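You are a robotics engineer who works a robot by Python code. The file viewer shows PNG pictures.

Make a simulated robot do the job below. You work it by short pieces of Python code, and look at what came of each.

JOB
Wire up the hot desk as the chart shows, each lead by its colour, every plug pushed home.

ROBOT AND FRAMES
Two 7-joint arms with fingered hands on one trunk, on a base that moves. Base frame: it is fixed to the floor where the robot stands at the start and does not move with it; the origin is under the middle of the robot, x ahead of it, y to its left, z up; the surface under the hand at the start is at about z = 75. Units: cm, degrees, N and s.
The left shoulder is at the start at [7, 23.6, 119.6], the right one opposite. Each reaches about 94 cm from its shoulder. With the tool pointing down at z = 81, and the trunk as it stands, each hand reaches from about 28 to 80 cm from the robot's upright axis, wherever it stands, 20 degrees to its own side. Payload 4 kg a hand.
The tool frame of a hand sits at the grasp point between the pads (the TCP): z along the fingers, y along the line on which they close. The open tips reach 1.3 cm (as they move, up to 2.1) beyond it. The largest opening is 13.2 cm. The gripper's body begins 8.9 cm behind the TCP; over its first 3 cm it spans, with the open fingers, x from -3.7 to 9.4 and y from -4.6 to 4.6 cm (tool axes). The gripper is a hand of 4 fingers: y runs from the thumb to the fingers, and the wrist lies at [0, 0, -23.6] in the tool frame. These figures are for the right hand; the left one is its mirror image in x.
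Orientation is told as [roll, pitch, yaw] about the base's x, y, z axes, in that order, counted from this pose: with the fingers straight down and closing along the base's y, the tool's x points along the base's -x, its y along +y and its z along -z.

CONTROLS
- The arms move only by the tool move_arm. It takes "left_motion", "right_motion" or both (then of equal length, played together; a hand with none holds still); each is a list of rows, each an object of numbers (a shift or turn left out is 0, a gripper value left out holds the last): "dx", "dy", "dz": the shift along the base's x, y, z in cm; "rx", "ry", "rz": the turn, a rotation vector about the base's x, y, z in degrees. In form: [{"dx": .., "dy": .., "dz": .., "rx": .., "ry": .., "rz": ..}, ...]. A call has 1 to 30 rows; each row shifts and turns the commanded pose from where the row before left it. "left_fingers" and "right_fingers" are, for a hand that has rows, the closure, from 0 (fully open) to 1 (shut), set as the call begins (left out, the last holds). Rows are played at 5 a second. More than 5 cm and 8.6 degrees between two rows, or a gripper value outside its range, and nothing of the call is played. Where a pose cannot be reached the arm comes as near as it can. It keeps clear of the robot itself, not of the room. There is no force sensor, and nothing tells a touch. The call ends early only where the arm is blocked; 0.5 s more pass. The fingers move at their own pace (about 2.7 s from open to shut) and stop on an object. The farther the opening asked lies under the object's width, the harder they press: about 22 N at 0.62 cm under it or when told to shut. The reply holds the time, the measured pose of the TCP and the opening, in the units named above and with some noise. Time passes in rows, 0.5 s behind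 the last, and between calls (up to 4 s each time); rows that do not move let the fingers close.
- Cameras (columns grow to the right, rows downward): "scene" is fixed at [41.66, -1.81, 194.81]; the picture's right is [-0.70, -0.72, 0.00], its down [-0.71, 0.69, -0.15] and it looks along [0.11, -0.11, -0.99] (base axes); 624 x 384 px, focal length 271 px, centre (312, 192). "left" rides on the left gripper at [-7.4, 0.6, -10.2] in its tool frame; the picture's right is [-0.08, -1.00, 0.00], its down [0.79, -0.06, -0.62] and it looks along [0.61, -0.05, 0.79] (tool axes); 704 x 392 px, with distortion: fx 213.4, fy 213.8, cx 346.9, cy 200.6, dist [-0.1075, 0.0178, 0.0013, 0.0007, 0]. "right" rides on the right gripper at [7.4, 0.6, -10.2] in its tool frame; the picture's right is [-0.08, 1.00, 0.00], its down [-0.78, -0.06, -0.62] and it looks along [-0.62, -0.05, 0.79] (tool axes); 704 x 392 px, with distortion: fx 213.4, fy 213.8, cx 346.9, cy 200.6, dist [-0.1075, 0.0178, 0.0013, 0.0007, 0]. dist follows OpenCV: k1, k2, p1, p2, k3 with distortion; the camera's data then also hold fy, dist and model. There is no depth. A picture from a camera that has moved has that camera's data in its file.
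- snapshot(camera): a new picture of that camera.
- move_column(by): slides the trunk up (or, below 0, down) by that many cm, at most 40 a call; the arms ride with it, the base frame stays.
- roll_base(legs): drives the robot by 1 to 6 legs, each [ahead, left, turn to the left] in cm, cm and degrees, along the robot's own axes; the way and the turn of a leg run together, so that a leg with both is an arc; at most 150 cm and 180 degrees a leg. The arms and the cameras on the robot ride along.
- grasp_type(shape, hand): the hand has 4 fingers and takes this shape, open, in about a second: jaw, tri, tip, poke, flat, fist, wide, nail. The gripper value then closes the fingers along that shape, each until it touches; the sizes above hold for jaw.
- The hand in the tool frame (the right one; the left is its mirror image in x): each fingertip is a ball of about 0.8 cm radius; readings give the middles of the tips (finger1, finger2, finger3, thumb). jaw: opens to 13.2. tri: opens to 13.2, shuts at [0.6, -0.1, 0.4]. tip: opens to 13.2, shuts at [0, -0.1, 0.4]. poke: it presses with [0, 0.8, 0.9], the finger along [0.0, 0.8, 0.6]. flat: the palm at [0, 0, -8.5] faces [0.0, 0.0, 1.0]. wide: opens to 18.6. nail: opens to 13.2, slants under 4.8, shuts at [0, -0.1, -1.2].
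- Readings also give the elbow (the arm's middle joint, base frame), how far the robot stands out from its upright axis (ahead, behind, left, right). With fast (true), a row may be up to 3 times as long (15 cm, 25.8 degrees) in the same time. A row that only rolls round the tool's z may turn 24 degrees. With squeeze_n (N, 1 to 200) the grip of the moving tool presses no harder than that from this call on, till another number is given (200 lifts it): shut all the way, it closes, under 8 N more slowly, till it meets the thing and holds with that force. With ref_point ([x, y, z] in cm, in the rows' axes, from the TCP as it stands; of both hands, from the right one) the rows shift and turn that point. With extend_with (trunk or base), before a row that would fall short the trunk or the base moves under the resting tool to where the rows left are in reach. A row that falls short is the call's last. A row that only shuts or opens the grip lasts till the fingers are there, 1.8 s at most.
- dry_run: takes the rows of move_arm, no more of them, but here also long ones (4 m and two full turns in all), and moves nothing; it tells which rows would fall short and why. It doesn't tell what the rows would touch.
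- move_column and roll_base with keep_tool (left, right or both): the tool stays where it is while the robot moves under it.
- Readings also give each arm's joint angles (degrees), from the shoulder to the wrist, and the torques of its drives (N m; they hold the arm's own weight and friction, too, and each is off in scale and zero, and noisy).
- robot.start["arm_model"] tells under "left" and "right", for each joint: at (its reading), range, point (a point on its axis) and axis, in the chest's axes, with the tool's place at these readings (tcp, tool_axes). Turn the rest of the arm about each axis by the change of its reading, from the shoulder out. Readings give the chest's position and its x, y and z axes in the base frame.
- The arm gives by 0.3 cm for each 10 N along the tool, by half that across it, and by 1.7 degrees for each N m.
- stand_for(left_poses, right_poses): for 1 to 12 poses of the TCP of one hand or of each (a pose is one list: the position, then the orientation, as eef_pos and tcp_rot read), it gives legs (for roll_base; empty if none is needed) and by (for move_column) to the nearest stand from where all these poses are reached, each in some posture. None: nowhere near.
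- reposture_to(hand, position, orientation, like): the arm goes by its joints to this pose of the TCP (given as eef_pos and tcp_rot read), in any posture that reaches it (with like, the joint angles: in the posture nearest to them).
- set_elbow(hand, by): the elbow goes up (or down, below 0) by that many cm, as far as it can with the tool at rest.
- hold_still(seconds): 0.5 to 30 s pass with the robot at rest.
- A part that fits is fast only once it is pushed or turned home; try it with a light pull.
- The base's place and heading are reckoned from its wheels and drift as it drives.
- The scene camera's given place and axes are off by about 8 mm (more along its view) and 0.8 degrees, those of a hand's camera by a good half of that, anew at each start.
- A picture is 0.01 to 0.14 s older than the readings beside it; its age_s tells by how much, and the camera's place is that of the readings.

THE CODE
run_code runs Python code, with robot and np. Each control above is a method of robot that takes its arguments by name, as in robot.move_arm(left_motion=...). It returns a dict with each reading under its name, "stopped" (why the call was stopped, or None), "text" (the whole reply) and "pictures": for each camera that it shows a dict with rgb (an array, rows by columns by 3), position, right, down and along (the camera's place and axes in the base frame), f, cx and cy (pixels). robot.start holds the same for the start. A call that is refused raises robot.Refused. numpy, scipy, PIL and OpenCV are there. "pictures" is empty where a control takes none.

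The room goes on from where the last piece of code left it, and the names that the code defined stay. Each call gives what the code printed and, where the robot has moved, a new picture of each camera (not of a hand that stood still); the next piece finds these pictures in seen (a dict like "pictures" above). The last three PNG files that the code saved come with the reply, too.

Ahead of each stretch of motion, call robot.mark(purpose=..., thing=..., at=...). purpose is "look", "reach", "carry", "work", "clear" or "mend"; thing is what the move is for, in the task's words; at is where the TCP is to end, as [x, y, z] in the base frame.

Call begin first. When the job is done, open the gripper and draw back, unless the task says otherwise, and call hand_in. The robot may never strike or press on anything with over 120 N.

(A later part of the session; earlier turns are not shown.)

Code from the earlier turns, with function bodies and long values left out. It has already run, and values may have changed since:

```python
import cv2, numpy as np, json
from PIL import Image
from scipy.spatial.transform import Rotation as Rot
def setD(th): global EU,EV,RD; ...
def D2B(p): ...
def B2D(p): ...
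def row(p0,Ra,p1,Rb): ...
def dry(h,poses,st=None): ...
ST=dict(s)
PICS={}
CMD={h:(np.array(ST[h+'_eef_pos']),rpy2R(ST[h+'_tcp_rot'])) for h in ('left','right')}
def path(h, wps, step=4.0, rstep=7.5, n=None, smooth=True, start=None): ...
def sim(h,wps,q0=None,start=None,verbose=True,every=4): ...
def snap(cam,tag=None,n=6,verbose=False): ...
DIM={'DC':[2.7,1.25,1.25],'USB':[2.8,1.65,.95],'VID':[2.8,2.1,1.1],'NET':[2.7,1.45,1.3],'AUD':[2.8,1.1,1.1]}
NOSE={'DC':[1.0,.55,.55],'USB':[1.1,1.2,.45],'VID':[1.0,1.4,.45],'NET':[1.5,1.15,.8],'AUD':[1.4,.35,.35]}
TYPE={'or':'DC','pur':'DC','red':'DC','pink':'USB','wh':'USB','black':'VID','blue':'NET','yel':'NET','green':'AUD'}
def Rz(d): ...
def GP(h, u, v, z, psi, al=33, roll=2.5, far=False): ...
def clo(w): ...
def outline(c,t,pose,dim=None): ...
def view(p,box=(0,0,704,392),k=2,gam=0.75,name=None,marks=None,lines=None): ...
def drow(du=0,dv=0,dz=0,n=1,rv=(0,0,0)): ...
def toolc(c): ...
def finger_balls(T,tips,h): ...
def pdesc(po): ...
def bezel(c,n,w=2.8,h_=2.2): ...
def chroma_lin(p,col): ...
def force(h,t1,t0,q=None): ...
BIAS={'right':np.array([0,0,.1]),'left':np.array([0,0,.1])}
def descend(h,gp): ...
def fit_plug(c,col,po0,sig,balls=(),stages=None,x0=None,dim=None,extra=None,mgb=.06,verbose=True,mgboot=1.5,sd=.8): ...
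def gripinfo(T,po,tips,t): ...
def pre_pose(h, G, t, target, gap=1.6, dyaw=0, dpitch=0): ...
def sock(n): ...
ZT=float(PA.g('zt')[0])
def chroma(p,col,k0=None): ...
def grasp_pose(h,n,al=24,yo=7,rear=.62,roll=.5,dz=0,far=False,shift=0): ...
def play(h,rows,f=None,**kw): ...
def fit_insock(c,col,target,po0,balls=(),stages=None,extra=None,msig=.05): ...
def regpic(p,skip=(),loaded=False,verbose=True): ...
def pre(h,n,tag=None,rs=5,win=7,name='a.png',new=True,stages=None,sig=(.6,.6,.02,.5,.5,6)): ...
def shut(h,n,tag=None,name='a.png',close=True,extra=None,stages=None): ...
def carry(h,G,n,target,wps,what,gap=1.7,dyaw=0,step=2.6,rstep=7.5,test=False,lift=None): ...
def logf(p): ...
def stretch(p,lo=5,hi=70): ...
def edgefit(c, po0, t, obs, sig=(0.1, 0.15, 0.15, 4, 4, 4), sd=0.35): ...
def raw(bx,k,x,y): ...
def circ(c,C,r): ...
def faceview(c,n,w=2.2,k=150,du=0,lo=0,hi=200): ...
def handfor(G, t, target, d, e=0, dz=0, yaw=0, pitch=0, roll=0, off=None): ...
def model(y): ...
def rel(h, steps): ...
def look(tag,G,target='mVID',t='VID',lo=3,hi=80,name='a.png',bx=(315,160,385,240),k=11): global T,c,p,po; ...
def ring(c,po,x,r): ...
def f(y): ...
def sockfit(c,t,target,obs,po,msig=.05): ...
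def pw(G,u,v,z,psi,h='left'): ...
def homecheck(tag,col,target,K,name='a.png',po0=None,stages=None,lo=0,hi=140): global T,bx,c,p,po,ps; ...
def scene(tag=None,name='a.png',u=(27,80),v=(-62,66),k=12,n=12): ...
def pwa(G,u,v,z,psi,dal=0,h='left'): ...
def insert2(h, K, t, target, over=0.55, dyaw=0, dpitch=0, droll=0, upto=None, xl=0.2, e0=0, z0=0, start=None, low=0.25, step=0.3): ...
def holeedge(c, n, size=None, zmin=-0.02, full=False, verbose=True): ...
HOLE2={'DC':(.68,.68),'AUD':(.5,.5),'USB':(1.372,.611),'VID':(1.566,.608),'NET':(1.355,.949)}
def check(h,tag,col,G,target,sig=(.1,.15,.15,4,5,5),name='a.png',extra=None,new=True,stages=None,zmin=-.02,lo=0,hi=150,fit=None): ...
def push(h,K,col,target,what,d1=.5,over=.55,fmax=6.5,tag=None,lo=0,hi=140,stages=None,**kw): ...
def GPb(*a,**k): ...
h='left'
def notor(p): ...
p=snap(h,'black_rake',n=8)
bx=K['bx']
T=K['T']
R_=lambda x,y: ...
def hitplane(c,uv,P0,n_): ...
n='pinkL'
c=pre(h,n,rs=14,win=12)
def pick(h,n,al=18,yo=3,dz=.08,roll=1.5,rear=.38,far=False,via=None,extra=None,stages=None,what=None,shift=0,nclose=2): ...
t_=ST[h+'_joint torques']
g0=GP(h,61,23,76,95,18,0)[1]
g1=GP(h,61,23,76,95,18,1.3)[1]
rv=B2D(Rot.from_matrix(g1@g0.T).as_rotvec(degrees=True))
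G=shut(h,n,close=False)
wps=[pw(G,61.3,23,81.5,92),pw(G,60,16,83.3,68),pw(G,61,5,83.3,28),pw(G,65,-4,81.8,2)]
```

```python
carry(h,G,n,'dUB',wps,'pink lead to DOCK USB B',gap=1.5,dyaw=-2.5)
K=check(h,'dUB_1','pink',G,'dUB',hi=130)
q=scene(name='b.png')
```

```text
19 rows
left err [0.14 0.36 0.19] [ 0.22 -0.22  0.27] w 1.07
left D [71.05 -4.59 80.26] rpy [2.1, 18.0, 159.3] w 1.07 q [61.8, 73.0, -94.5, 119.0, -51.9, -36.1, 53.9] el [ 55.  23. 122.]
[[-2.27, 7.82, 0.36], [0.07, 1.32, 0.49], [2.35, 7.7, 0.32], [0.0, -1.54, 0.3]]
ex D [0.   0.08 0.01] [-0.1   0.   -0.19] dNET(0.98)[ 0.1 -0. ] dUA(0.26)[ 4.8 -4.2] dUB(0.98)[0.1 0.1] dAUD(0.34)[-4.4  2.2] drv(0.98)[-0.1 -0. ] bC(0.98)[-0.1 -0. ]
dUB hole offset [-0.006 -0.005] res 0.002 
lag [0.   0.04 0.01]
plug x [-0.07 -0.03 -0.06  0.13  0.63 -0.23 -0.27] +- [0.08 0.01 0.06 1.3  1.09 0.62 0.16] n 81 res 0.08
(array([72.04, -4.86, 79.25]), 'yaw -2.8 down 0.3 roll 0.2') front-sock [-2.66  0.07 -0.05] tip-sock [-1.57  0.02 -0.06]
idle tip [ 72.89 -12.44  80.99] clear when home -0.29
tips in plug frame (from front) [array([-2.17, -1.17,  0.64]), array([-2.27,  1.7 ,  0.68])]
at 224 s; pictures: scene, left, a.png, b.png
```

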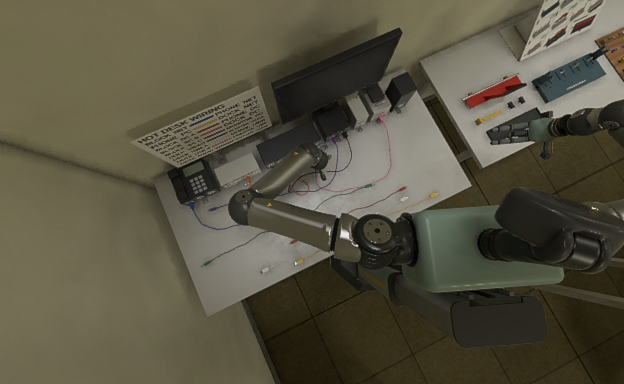

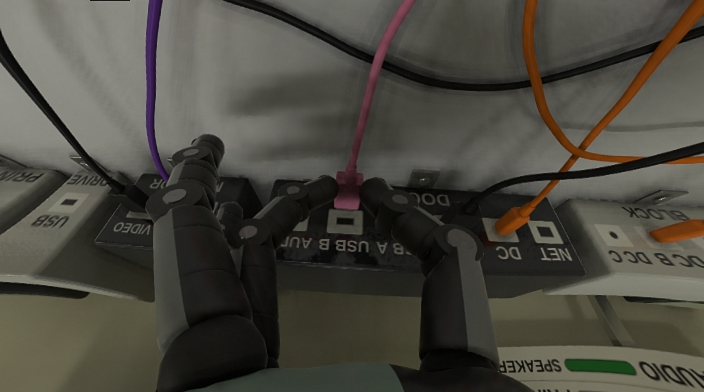

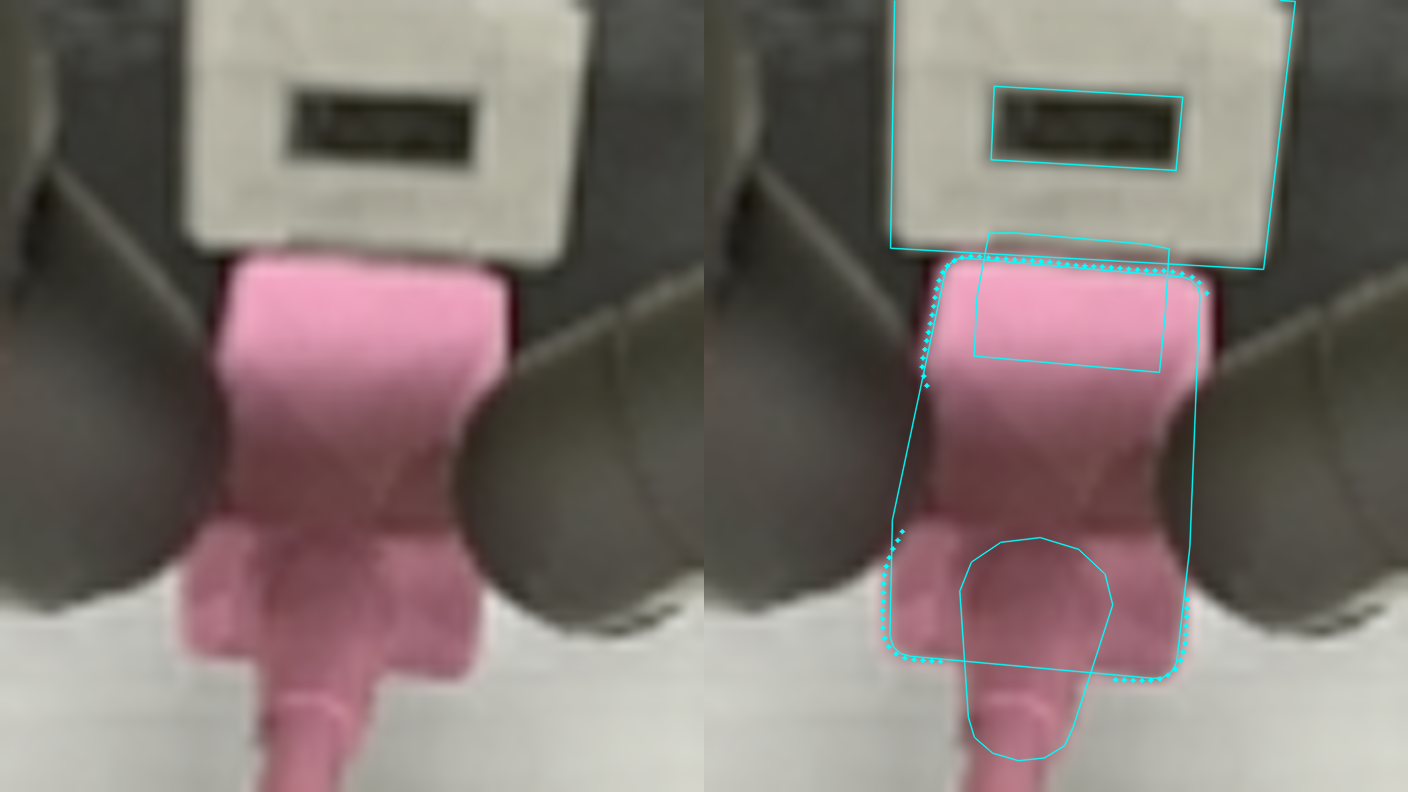

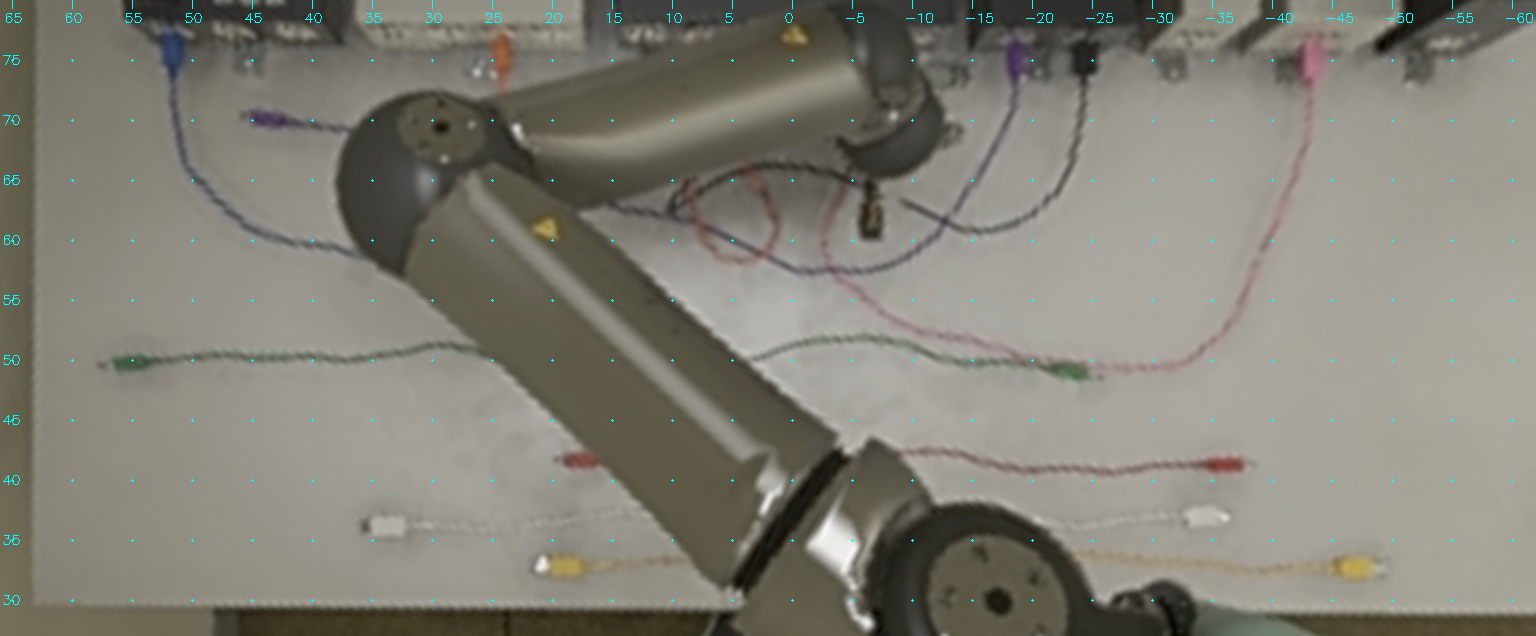

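```python
rows,e=insert2(h,K,'USB','dUB',upto=-.45,dyaw=-.7,dpitch=-.3,droll=-.2)
play(h,rows);G=K['G']
K=check(h,'dUB_2','pink',G,'dUB',hi=130,sig=(.05,.1,.05,2,2,2))
```

```text
left err [0.   0.34 0.08] [ 0.42 -0.03  0.57] w 1.07
ex D [-0.16  0.04 -0.02] [-0.04  0.03 -0.05] dNET(0.98)[ 0.1 -0. ] dUA(0.39)[5.7 4.3] dUB(0.95)[0. 0.] dAUD(0.19)[-4.5 -4.9] drv(0.97)[-0. -0.] bC(0.98)[-0. -0.]
dUB hole offset [-0.002 -0.002] res 0.002 
lag [-0.16  0.03 -0.02]
plug x [-0.01 -0.01  0.01 -0.15  0.35 -0.37 -0.33] +- [0.04 0.01 0.03 1.12 0.88 0.54 0.13] n 85 res 0.13
(array([72.97, -4.85, 79.26]), 'yaw -3.7 down 0.7 roll 0.1') front-sock [-1.73  0.06 -0.05] tip-sock [-0.63 -0.01 -0.06]
idle tip [ 73.78 -12.43  81.  ] clear when home -0.24
tips in plug frame (from front) [array([-2.15, -1.17,  0.63]), array([-2.28,  1.7 ,  0.67])]
at 224 s; pictures: scene, left, a.png
```

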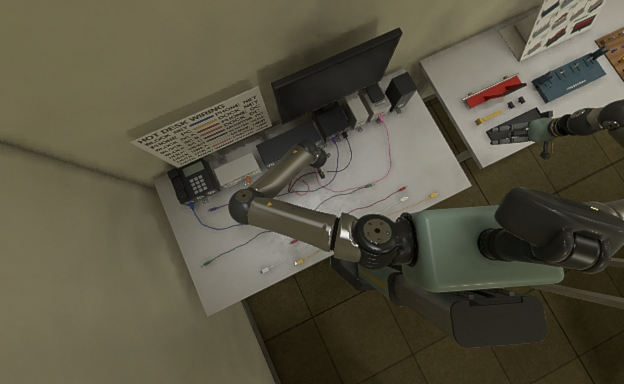

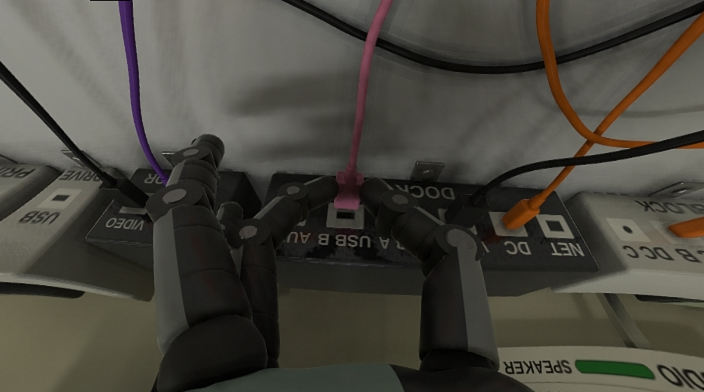

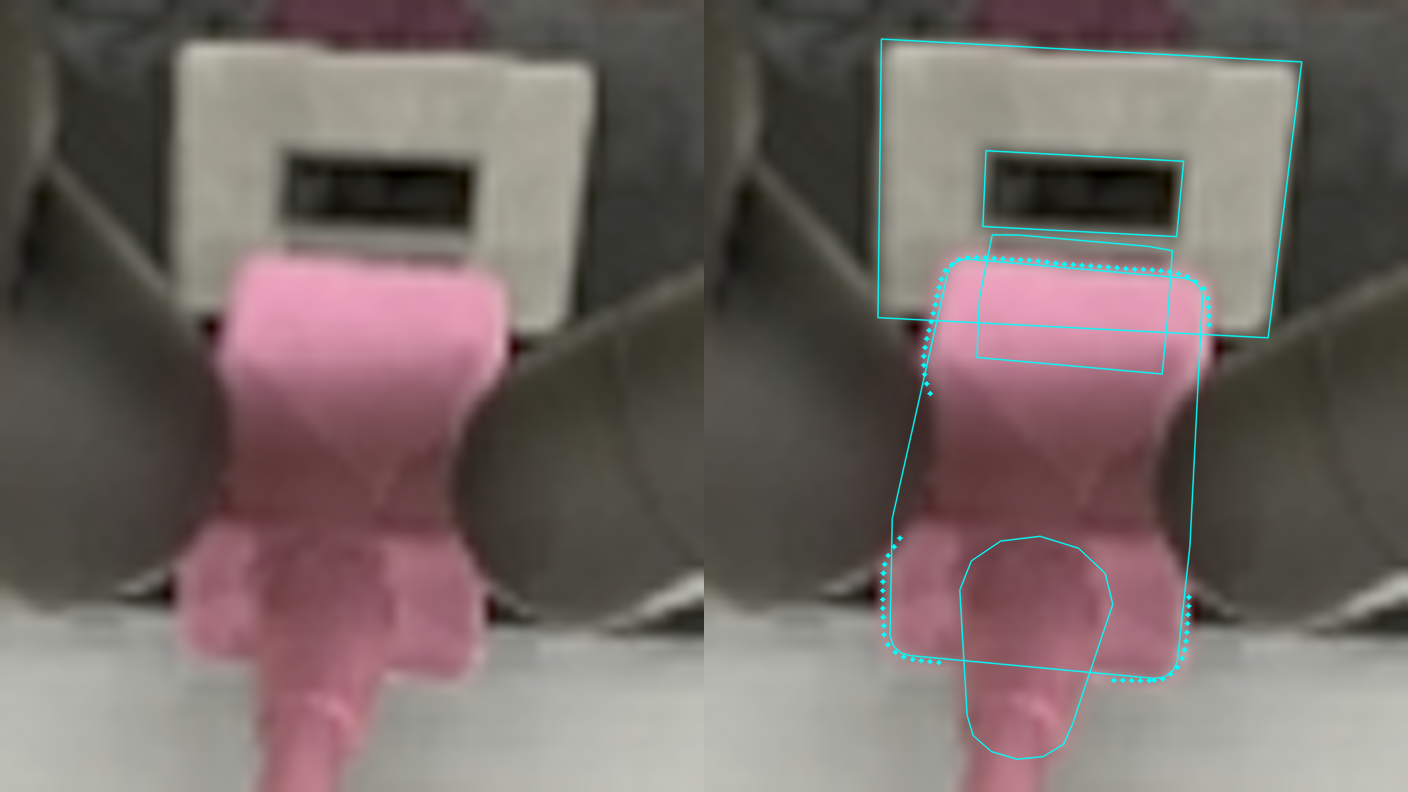

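```python
push(h,K,'pink','dUB','pink plug into DOCK USB B',hi=130,dpitch=-.5,low=.22,over=.65)
```

```text
left err [-0.16  0.32  0.08] [ 0.57 -0.14  0.44] w 1.13
entry force [ 6.8  0.1 -4.6] lag [-0.16 -0.01 -0.  ]
ex D [-0.32  0.04  0.02] [-0.05  0.01 -0.11] dNET(0.98)[0.2 0. ] dUA(0.24)[-5.7 -1.2] dAUD(0.27)[4.4 4.2] drv(0.97)[-0. -0.] bC(0.98)[-0.1 -0. ]
lag [-0.16 -0.01  0.04]
if no slip: front [-0.76 -0.02 -0.08]
dUB (array([74.04, -4.93, 79.12]), 'yaw -1.7 down -5.9 roll -0.4') front-sock [-0.67  0.03 -0.04] +- 0.09 bias -0.91 n 70 res 0.15
tips in plug frame (from front) [array([-2.21, -1.14,  0.8 ]), array([-2.23,  1.6 ,  0.9 ]), array([-0.23, -7.57,  1.66]), array([-4.73, -7.58,  0.59])]
at 226 s; pictures: scene, left, a.png
```

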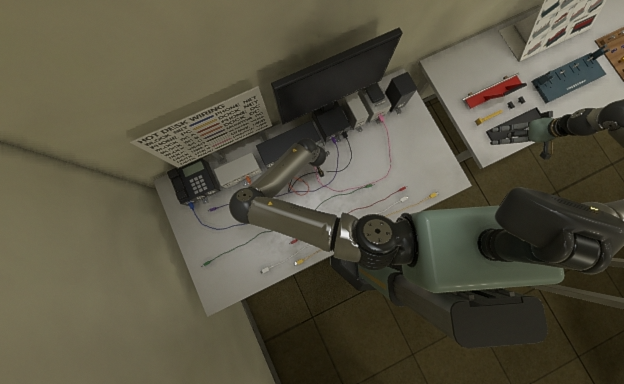

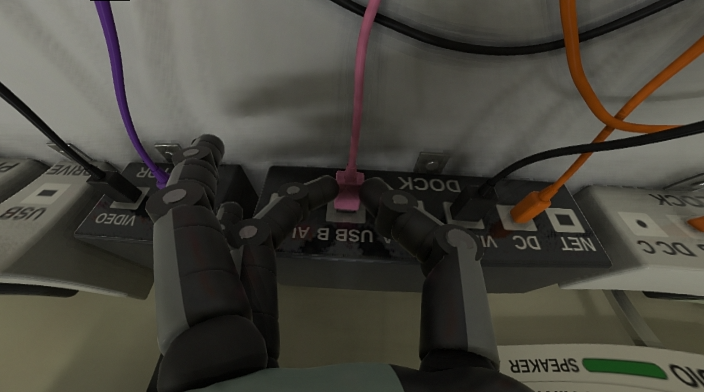

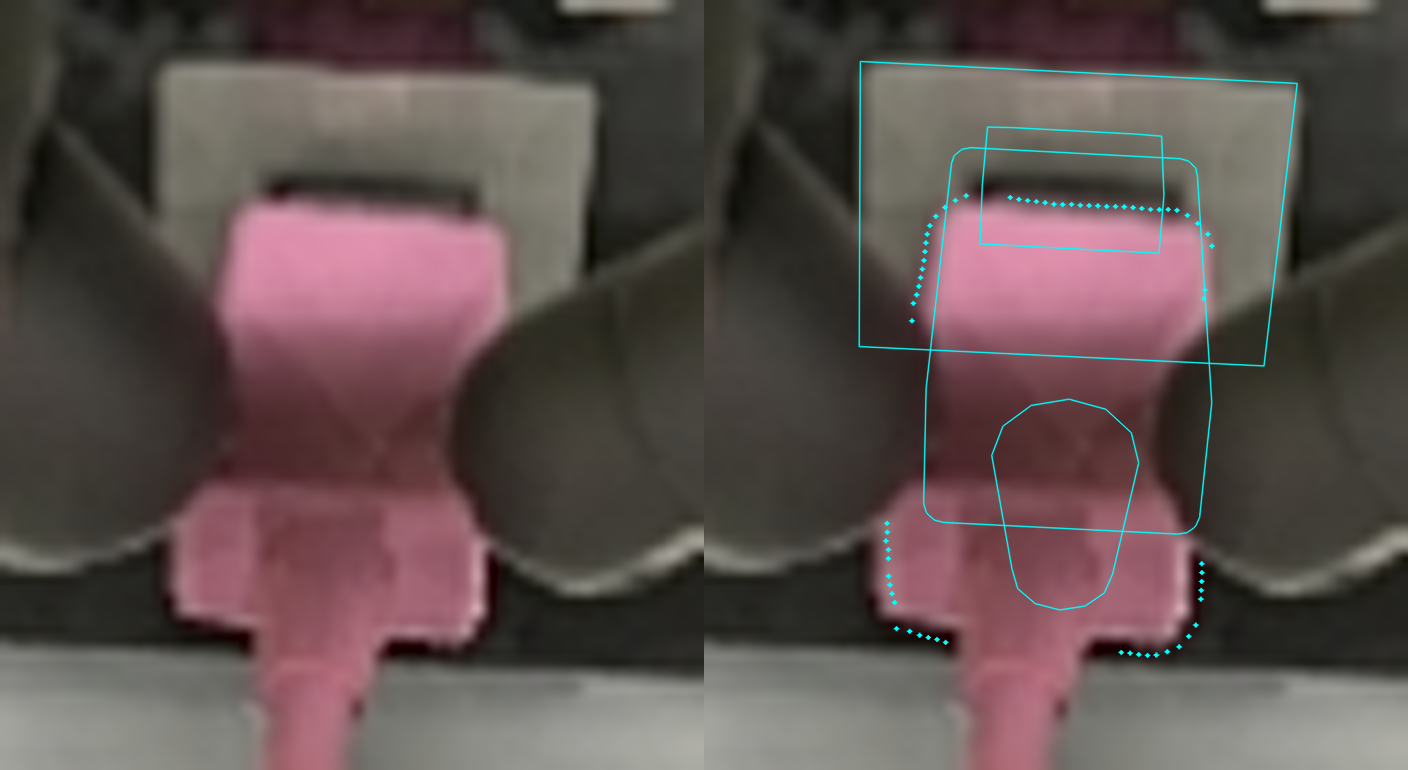

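```python
def push2(h,K,col,target,d1=.5,over=.55,tag=None,lo=0,hi=130,stages=None,**kw):
    t=TYPE[col];cur=CMD[h];c0=K['c0'];CMD[h]=c0;rows,endp=insert2(h,K,t,target,over=over,start=d1,**kw);CMD[h]=cur
    p1=c0[0]+[rows[0][k] for k in('dx','dy','dz')];R1=Rot.from_rotvec([rows[0][k] for k in('rx','ry','rz')],degrees=True).as_matrix()@c0[1];rows[0]=row(*cur,p1,R1)
    play(h,rows);print('home force',force(h,ST[h+'_joint torques'],K['t0'])[0],ST[h+'_fingertips'])
    homecheck(tag or target+'_home',col,target,K,lo=lo,hi=hi,stages=stages)
push2(h,K,'pink','dUB',dpitch=-.5,low=.12,over=.7)
```

```text
left err [-0.01  0.2   0.14] [ 0.36 -0.43  0.07] w 0.18
home force [ 4.5  0.4 -3.3] [[-2.32, 9.58, -0.61], [0.07, 0.14, 0.33], [2.27, 10.24, -1.2], [0.0, -0.96, 0.23]]
ex D [-0.12 -0.08  0.01] [-0.16  0.   -0.04] dNET(0.98)[ 0.1 -0. ] dUA(0.78)[-0.4  0. ] dAUD(0.97)[0.  0.1] drv(0.97)[-0. -0.] bC(0.98)[-0.1 -0. ]
lag [ 0.04 -0.14  0.03]
if no slip: front [ 0.72 -0.32 -0.08]
dUB (array([73.95, -4.93, 79.28]), 'yaw -2.5 down -0.1 roll 3.8') front-sock [-0.75  0.01 -0.  ] +- 0.16 bias -0.2 n 52 res 0.16
tips in plug frame (from front) [array([-0.72, -0.14,  0.65]), array([-0.78,  0.96,  0.61]), array([  0.55, -10.01,   3.84]), array([-3.58, -9.43,  1.73])]
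at 227 s; pictures: scene, left, a.png
```

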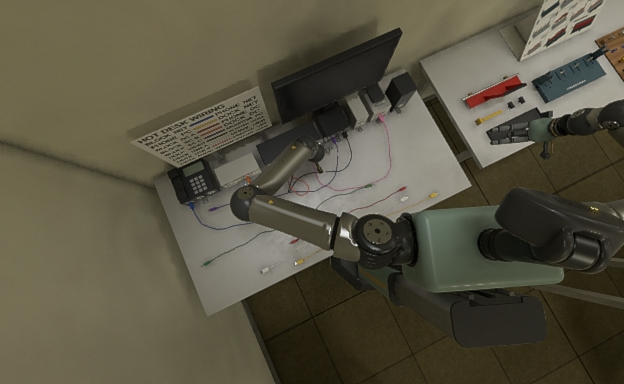

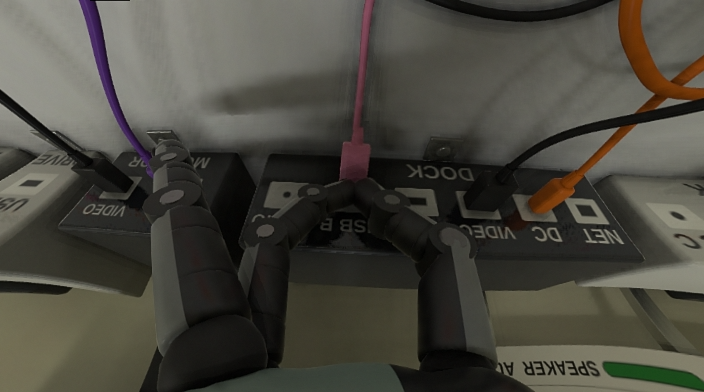

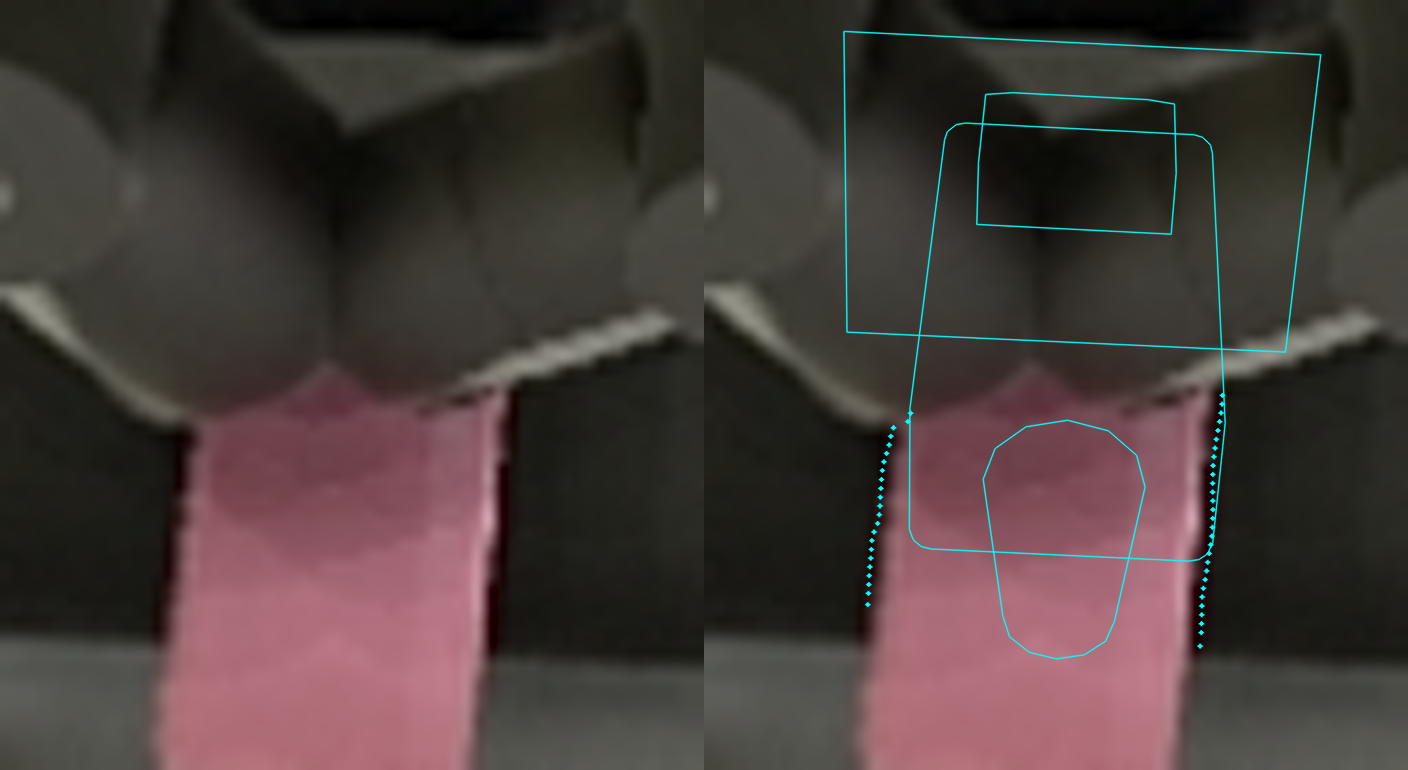

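```python
Image.fromarray(view(stretch(p,0,140),(290,90,420,240),8,gam=.7)).save('c.png');print(bx)
print([ (B2D(T[0]+T[1]@t_)-sock('dUB')).round(2) for t_ in p['tips']])
```

```text
(321, 146, 385, 216)
[array([-4.74, -9.36,  1.1 ]), array([-1.48, -0.14,  0.64]), array([ -0.65, -10.25,   3.17]), array([-1.5 ,  0.96,  0.67])]
at 227 s; pictures: c.png
```

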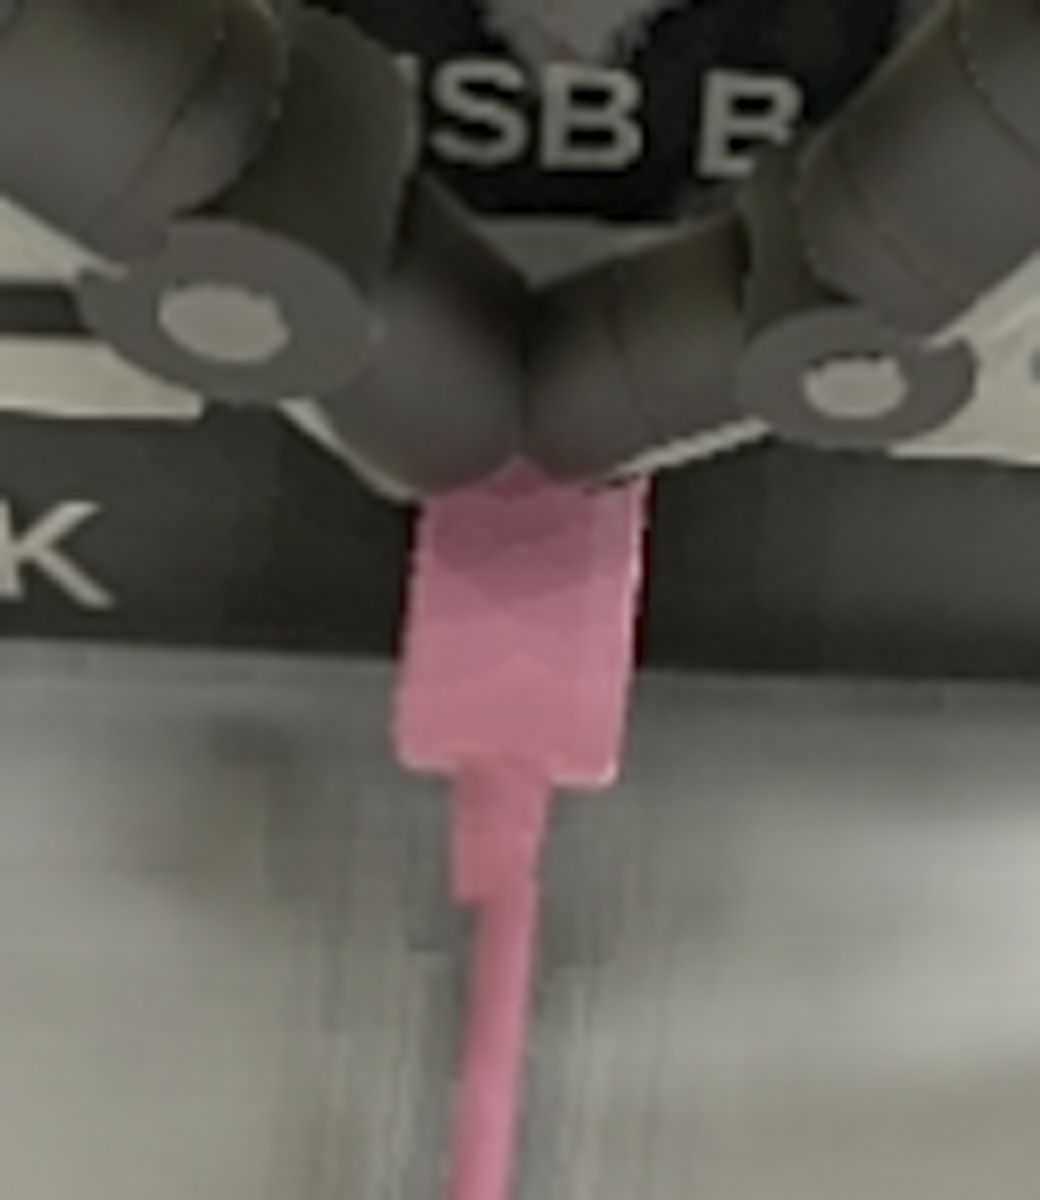

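```python
print(HOLE2,NOSE)
def leanpose(th,tipoff=(0.1,0,0),yaw=0,t='USB',target='dUB'):
    Rp=RD@Rz(yaw)@Rot.from_euler('y',-th,degrees=True).as_matrix();return D2B(sock(target)+np.array(tipoff))-Rp[:,0]*(DIM[t][0]/2+NOSE[t][0]),Rp
ims=[];bx2=(325,110,390,215)
for th in (45,55,65):
    ims.append(view(stretch(p,0,140),bx2,8,gam=.7,lines=outline(c,'USB',leanpose(th))))
Image.fromarray(np.hstack(ims)).save('c.png')
```

```text
{'DC': (0.68, 0.68), 'AUD': (0.5, 0.5), 'USB': (1.372, 0.611), 'VID': (1.566, 0.608), 'NET': (1.355, 0.949)} {'DC': [1.0, 0.55, 0.55], 'USB': [1.1, 1.2, 0.45], 'VID': [1.0, 1.4, 0.45], 'NET': [1.5, 1.15, 0.8], 'AUD': [1.4, 0.35, 0.35]}
at 227 s; pictures: c.png
```

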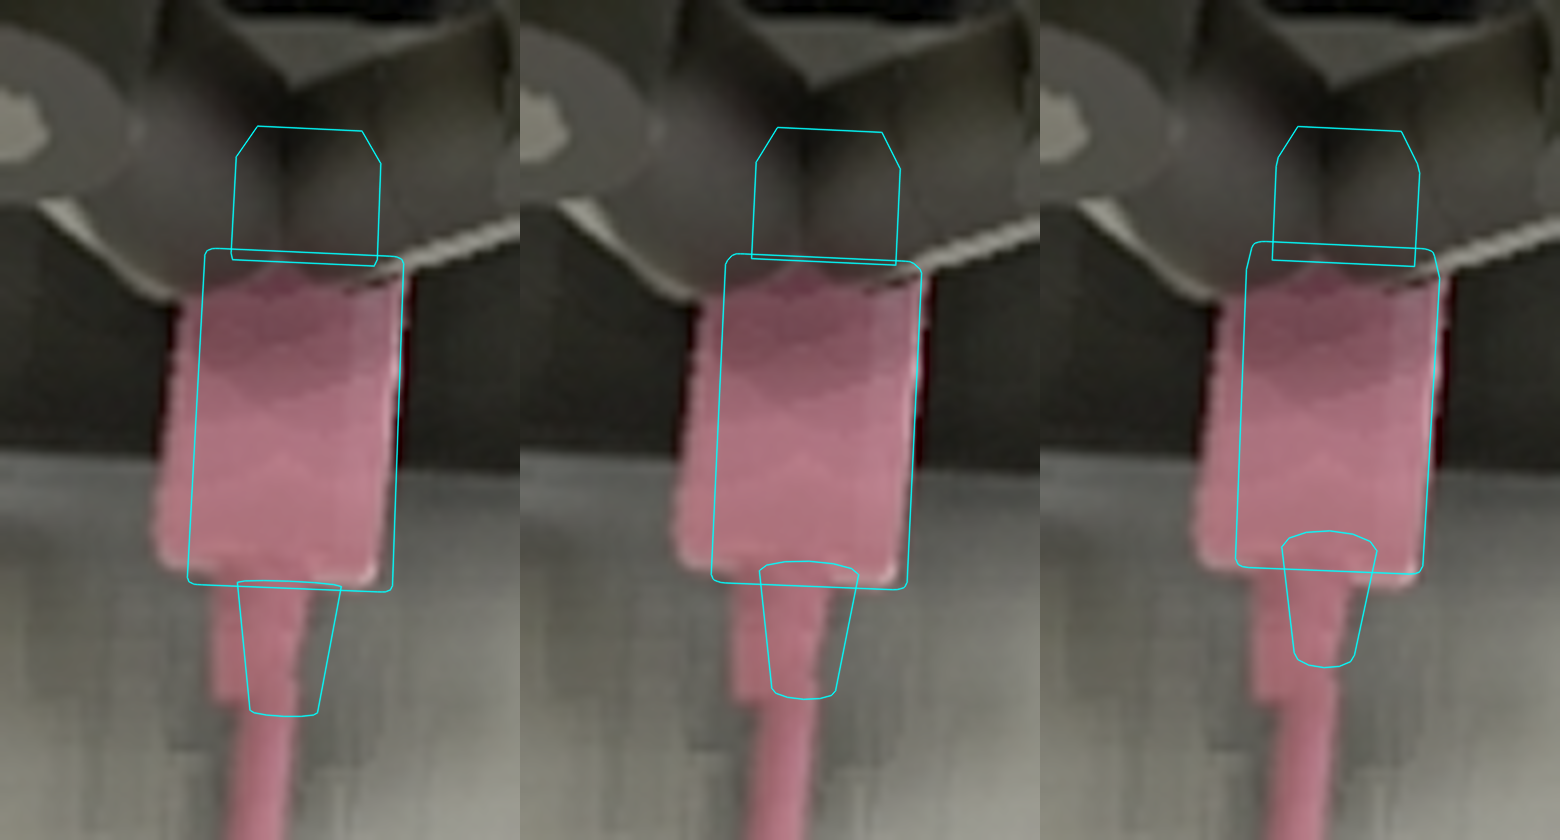

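```python
A=chroma(c,'pink');B=chroma_lin(c,'pink');stg=[(A,4,-1,4),(A,3,-1,4),(A,2,-1,4),(B,1.2,-1,2),(B,1.,-1,2)]
ims=[]
for th,off in((30,(0,0,-.6)),(50,(-.7,0,.4))):
    po,m=fit_plug(c,'pink',leanpose(th,off,-3),(.8,.4,.8,5,15,5),finger_balls(T,p['tips'],h),stages=stg)
    print(pdesc(po),'tip',(B2D(po[0]+po[1][:,0]*(1.32+1.1))-sock('dUB')).round(2),'boot z',(B2D(po[0]-po[1][:,0]*2.32)[2]-ZT).round(2))
    ims.append(view(stretch(p,0,140),bx2,8,gam=.7,lines=outline(c,'USB',po),marks=m))
ims.append(view(stretch(p,55,135),bx2,8,gam=1))
Image.fromarray(np.hstack(ims)).save('c.png')
```

```text
plug x [ -0.11  -0.03   1.04  -1.13 -19.44  -2.22  -0.09] +- [0.15 0.01 0.33 3.07 7.14 0.82 0.24] n 92 res 0.07
(array([73.32, -4.88, 78.32]), 'yaw -6.1 down -49.4 roll 0.8') tip [-1.14 -0.05  0.87] boot z 1.45
plug x [ 0.2   0.02  0.64  0.07 -4.45 -2.13 -0.05] +- [0.17 0.03 0.23 4.96 6.84 0.53 0.24] n 93 res 0.09
(array([73.4 , -4.88, 78.4 ]), 'yaw -6.7 down -54.4 roll 3.0') tip [-1.22 -0.05  1.08] boot z 1.41
at 227 s; pictures: c.png
```

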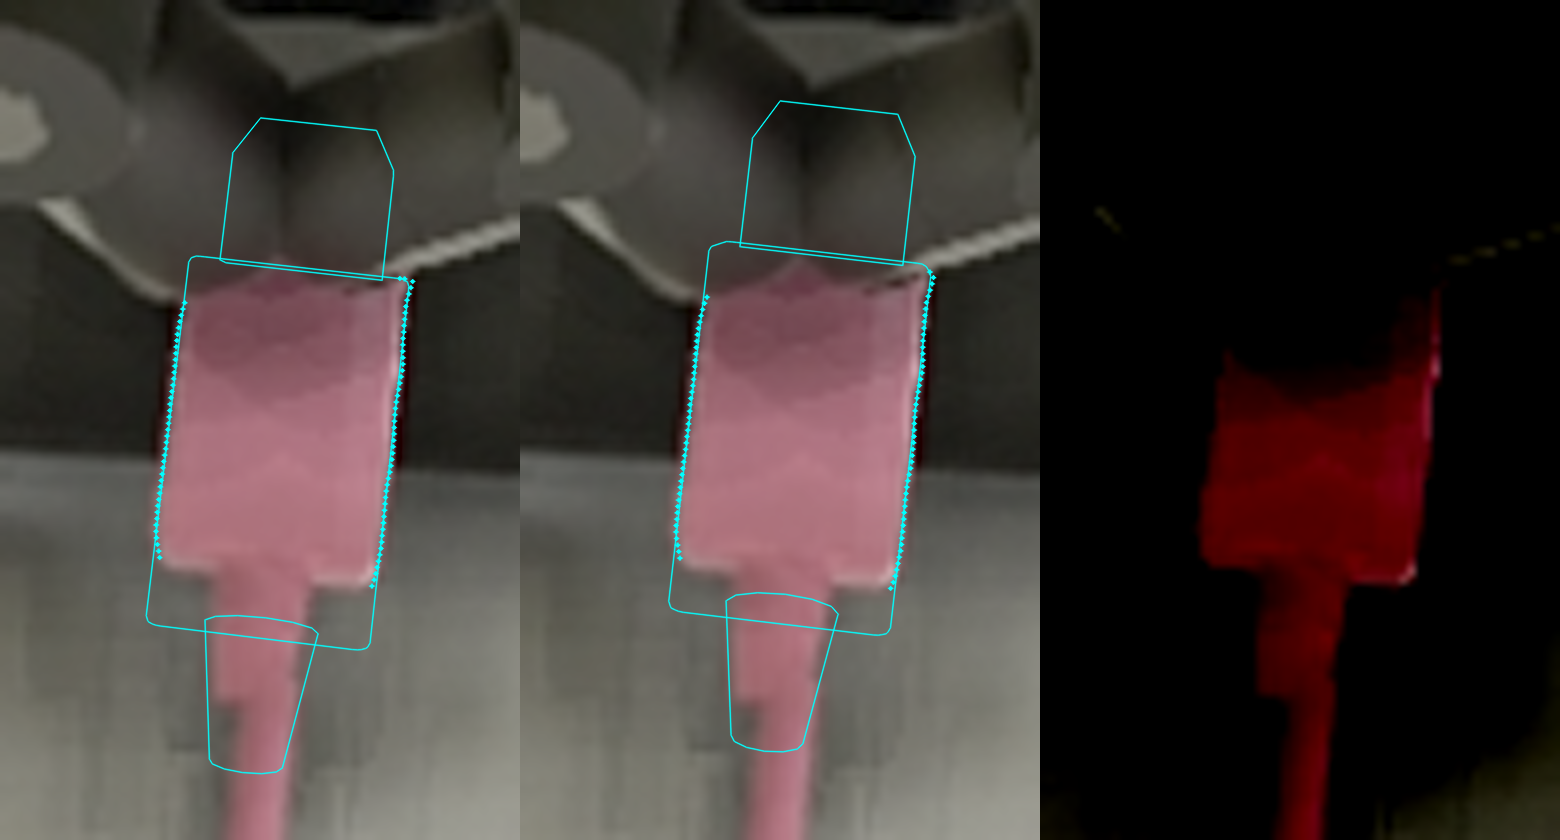

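```python
robot.mark(purpose='mend',thing='pink plug, slipped at DOCK USB B',at=(CMD[h][0]+D2B((-1.1,0,.4))).tolist())
play(h,drow(du=-.2,dz=.35)+drow(du=-.45,dz=.05)+drow(du=-.45,dv=-.15),clo(2.6))
p=snap(h,'pink_hang',n=10);c=regpic(p,['dUB']);T=toolc(c);print([ (B2D(T[0]+T[1]@t_)-sock('dUB')).round(2) for t_ in p['tips']])
bx2=(315,125,385,230)
Image.fromarray(np.hstack([view(stretch(p,0,140),bx2,9,gam=.7),view(stretch(p,0,140),bx2,9,gam=.7,lines=outline(c,'USB',leanpose(30,(.4,0,0),-3))+[bezel(c,'dUB',*HOLE2['USB'])])])).save('c.png')
```

```text
left err [-0.09  0.26  0.14] [ 0.46 -0.43  0.6 ] w 2.58
ex D [0.   0.01 0.01] [-0.01  0.01 -0.09] dNET(0.98)[0.1 0. ] dUA(0.10)[-6.  -3.5] dAUD(0.55)[ 3.1 -4. ] drv(0.97)[-0. -0.] bC(0.98)[-0.1 -0. ]
[array([-5.61, -9.63,  1.61]), array([-2.61, -2.16,  0.93]), array([-1.46, -9.95,  3.26]), array([-2.41,  2.26,  0.88])]
at 228 s; pictures: scene, left, c.png
```

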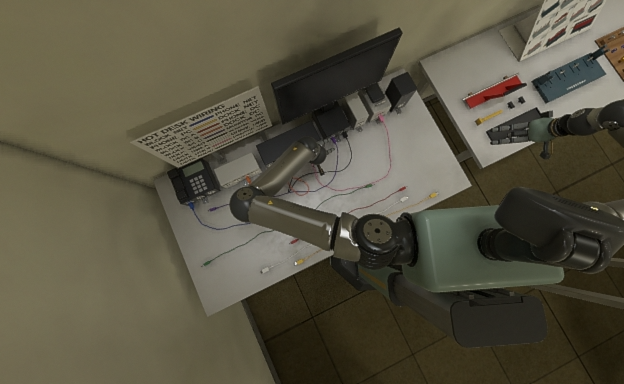

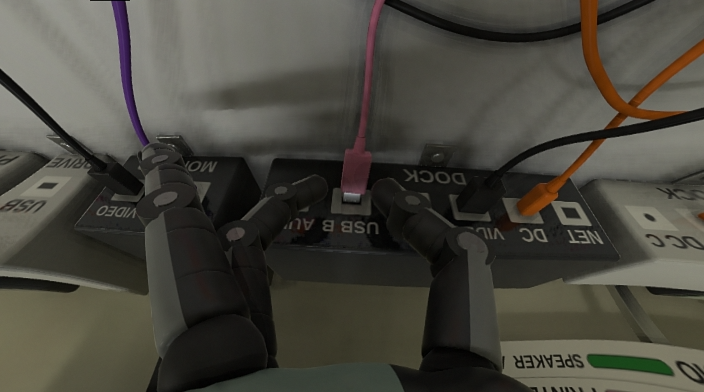

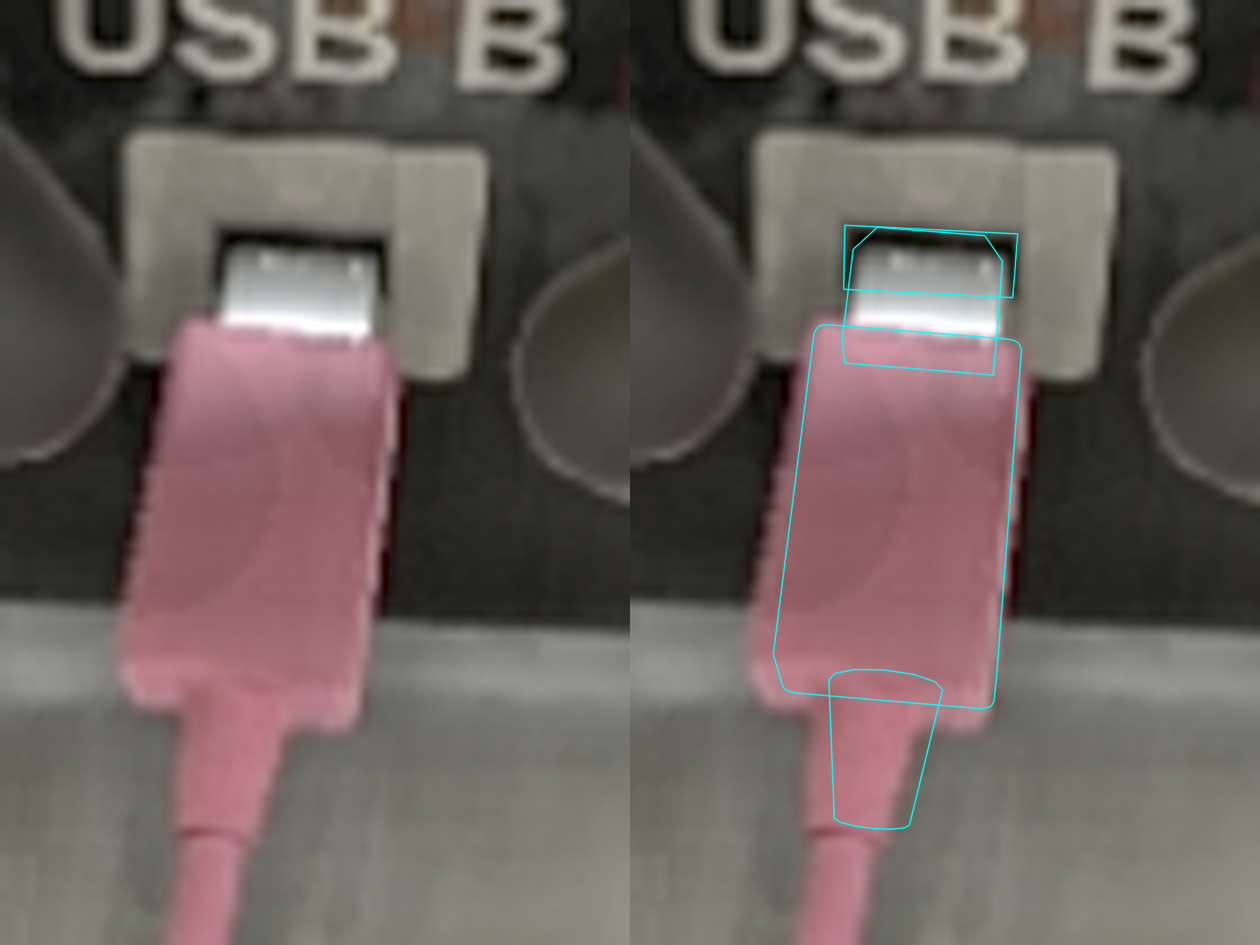

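```python
A=chroma(c,'pink');B=chroma_lin(c,'pink');stg=[(A,4,-1,4),(A,3,-1,4),(A,2,-1,4),(B,1.2,-1,2),(B,1.,-1,2)]
po,m=fit_insock(c,'pink','dUB',leanpose(27,(.2,0,0),-4),finger_balls(T,p['tips'],h),stages=stg,msig=.1)
print('tip',(B2D(po[0]+po[1][:,0]*(1.32+1.1))-sock('dUB')).round(2))
Image.fromarray(np.hstack([view(stretch(p,0,140),bx2,9,gam=.7),view(stretch(p,0,140),bx2,9,gam=.7,lines=outline(c,'USB',po),marks=m)])).save('c.png')
X=B2D(po[0]-po[1][:,0]*(1.32-.42));print('pinch',X.round(2),(X-sock('dUB')).round(2))
for al in (38,45):
    gp=GPb(*X,-4,al,1.5);print(dry(h,[gp],ST)['text'][:300]);sim(h,[gp],every=9)
```

```text
dUB (array([74.01, -4.84, 78.28]), 'yaw -6.2 down -25.6 roll -2.4') front-sock [-0.82  0.03 -0.43] +- 0.05 bias -0.51 n 140 res 0.12
tip [ 0.16 -0.08  0.04]
pinch [73.2  -4.75 77.89] [-2.81  0.24 -1.39]
every row is in reach
left fingertips at the last pose, as now bent (base frame): [[61.9, -35.7, 77.5], [67.3, -29.5, 77.7], [65.2, -37.0, 80.5], [68.9, -25.5, 77.7]]
0 [ 59.  72. -95. 118. -42. -42.  47.] 0.0 [ 55.  23. 121.]
2 [  50.   73. -104.  120.   -2.  -56.   20.] 0.0 [ 53.  24. 119.]
every row is in reach
left fingertips at the last pose, as now bent (base frame): [[62.0, -35.7, 77.2], [67.3, -29.5, 77.7], [64.9, -36.9, 80.5], [68.9, -25.5, 77.7]]
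0 [ 59.  73. -95. 118. -42. -43.  47.] 0.0 [ 55.  23. 121.]
3 [  47.   70. -111.  119.   29.  -57.   -1.] 0.0 [ 53.  23. 118.]
at 228 s; pictures: scene, c.png
```

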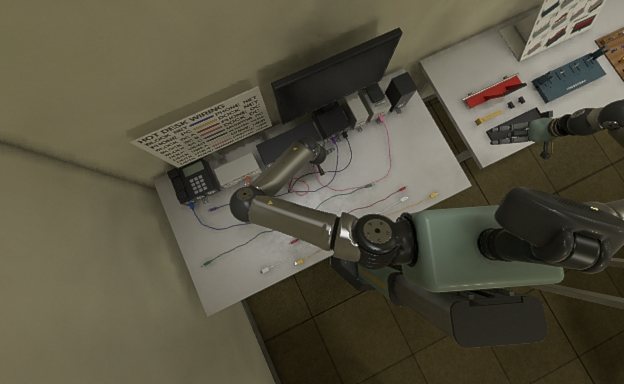

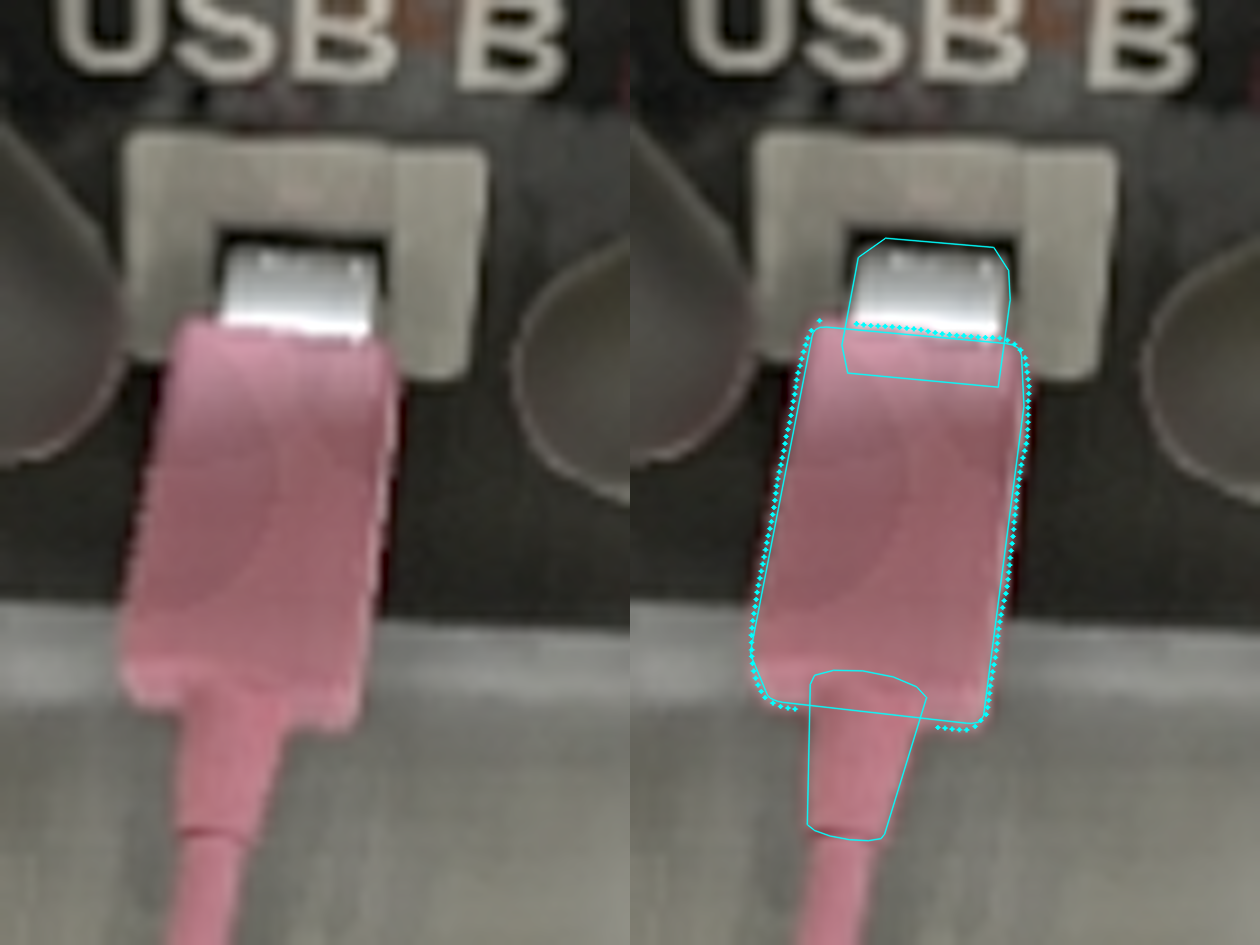

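```python
hang=po
gp=GPb(X[0],X[1],X[2]+.08,-4.5,42,1.0)
robot.mark(purpose='mend',thing='pink plug, slipped at DOCK USB B',at=gp[0].tolist())
play(h,path(h,[gp],step=.8,rstep=5))
p=snap(h,'pink_hang2',n=10);c=regpic(p,['dUB']);T=toolc(c);print('lag',B2D(T[0]-CMD[h][0]-BIAS[h]).round(2))
A=chroma(c,'pink');B=chroma_lin(c,'pink');stg=[(A,4,-1,4),(A,3,-1,4),(A,2,-1,4),(B,1.2,-1,2),(B,1.,-1,2)]
po,m=fit_insock(c,'pink','dUB',hang,finger_balls(T,p['tips'],h),stages=stg,msig=.1);gripinfo(T,po,[p['tips'][1],p['tips'][3]],'USB');gripinfo(T,hang,[p['tips'][1],p['tips'][3]],'USB')
bx2=(305,150,395,245)
Image.fromarray(np.hstack([view(stretch(p,0,140),bx2,9,gam=.7),view(stretch(p,0,140),bx2,9,gam=.7,lines=outline(c,'USB',hang),marks=m)])).save('c.png')
```

```text
left err [0.11 0.34 0.13] [ 0.4  -0.03  0.16] w 2.65
ex D [-0.01  0.05 -0.09] [-0.03  0.02  0.01] dNET(0.61)[0.1 1.9] dUA(0.42)[-5.8 -5.3] dAUD(0.35)[1.4 0.9] drv(0.90)[-1.7  0.5] bC(0.97)[ 0. -0.]
lag [-0.01  0.05 -0.1 ]
dUB (array([73.93, -4.82, 78.21]), 'yaw -5.8 down -26.5 roll -0.1') front-sock [-0.92  0.06 -0.49] +- 0.12 bias -0.33 n 137 res 0.06
tips in plug frame (from front) [array([-2.08, -2.06, -0.01]), array([-2.18,  2.37,  0.1 ])]
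tips in plug frame (from front) [array([-2.17, -2.05, -0.14]), array([-2.3 ,  2.37,  0.16])]
at 230 s; pictures: scene, left, c.png
```

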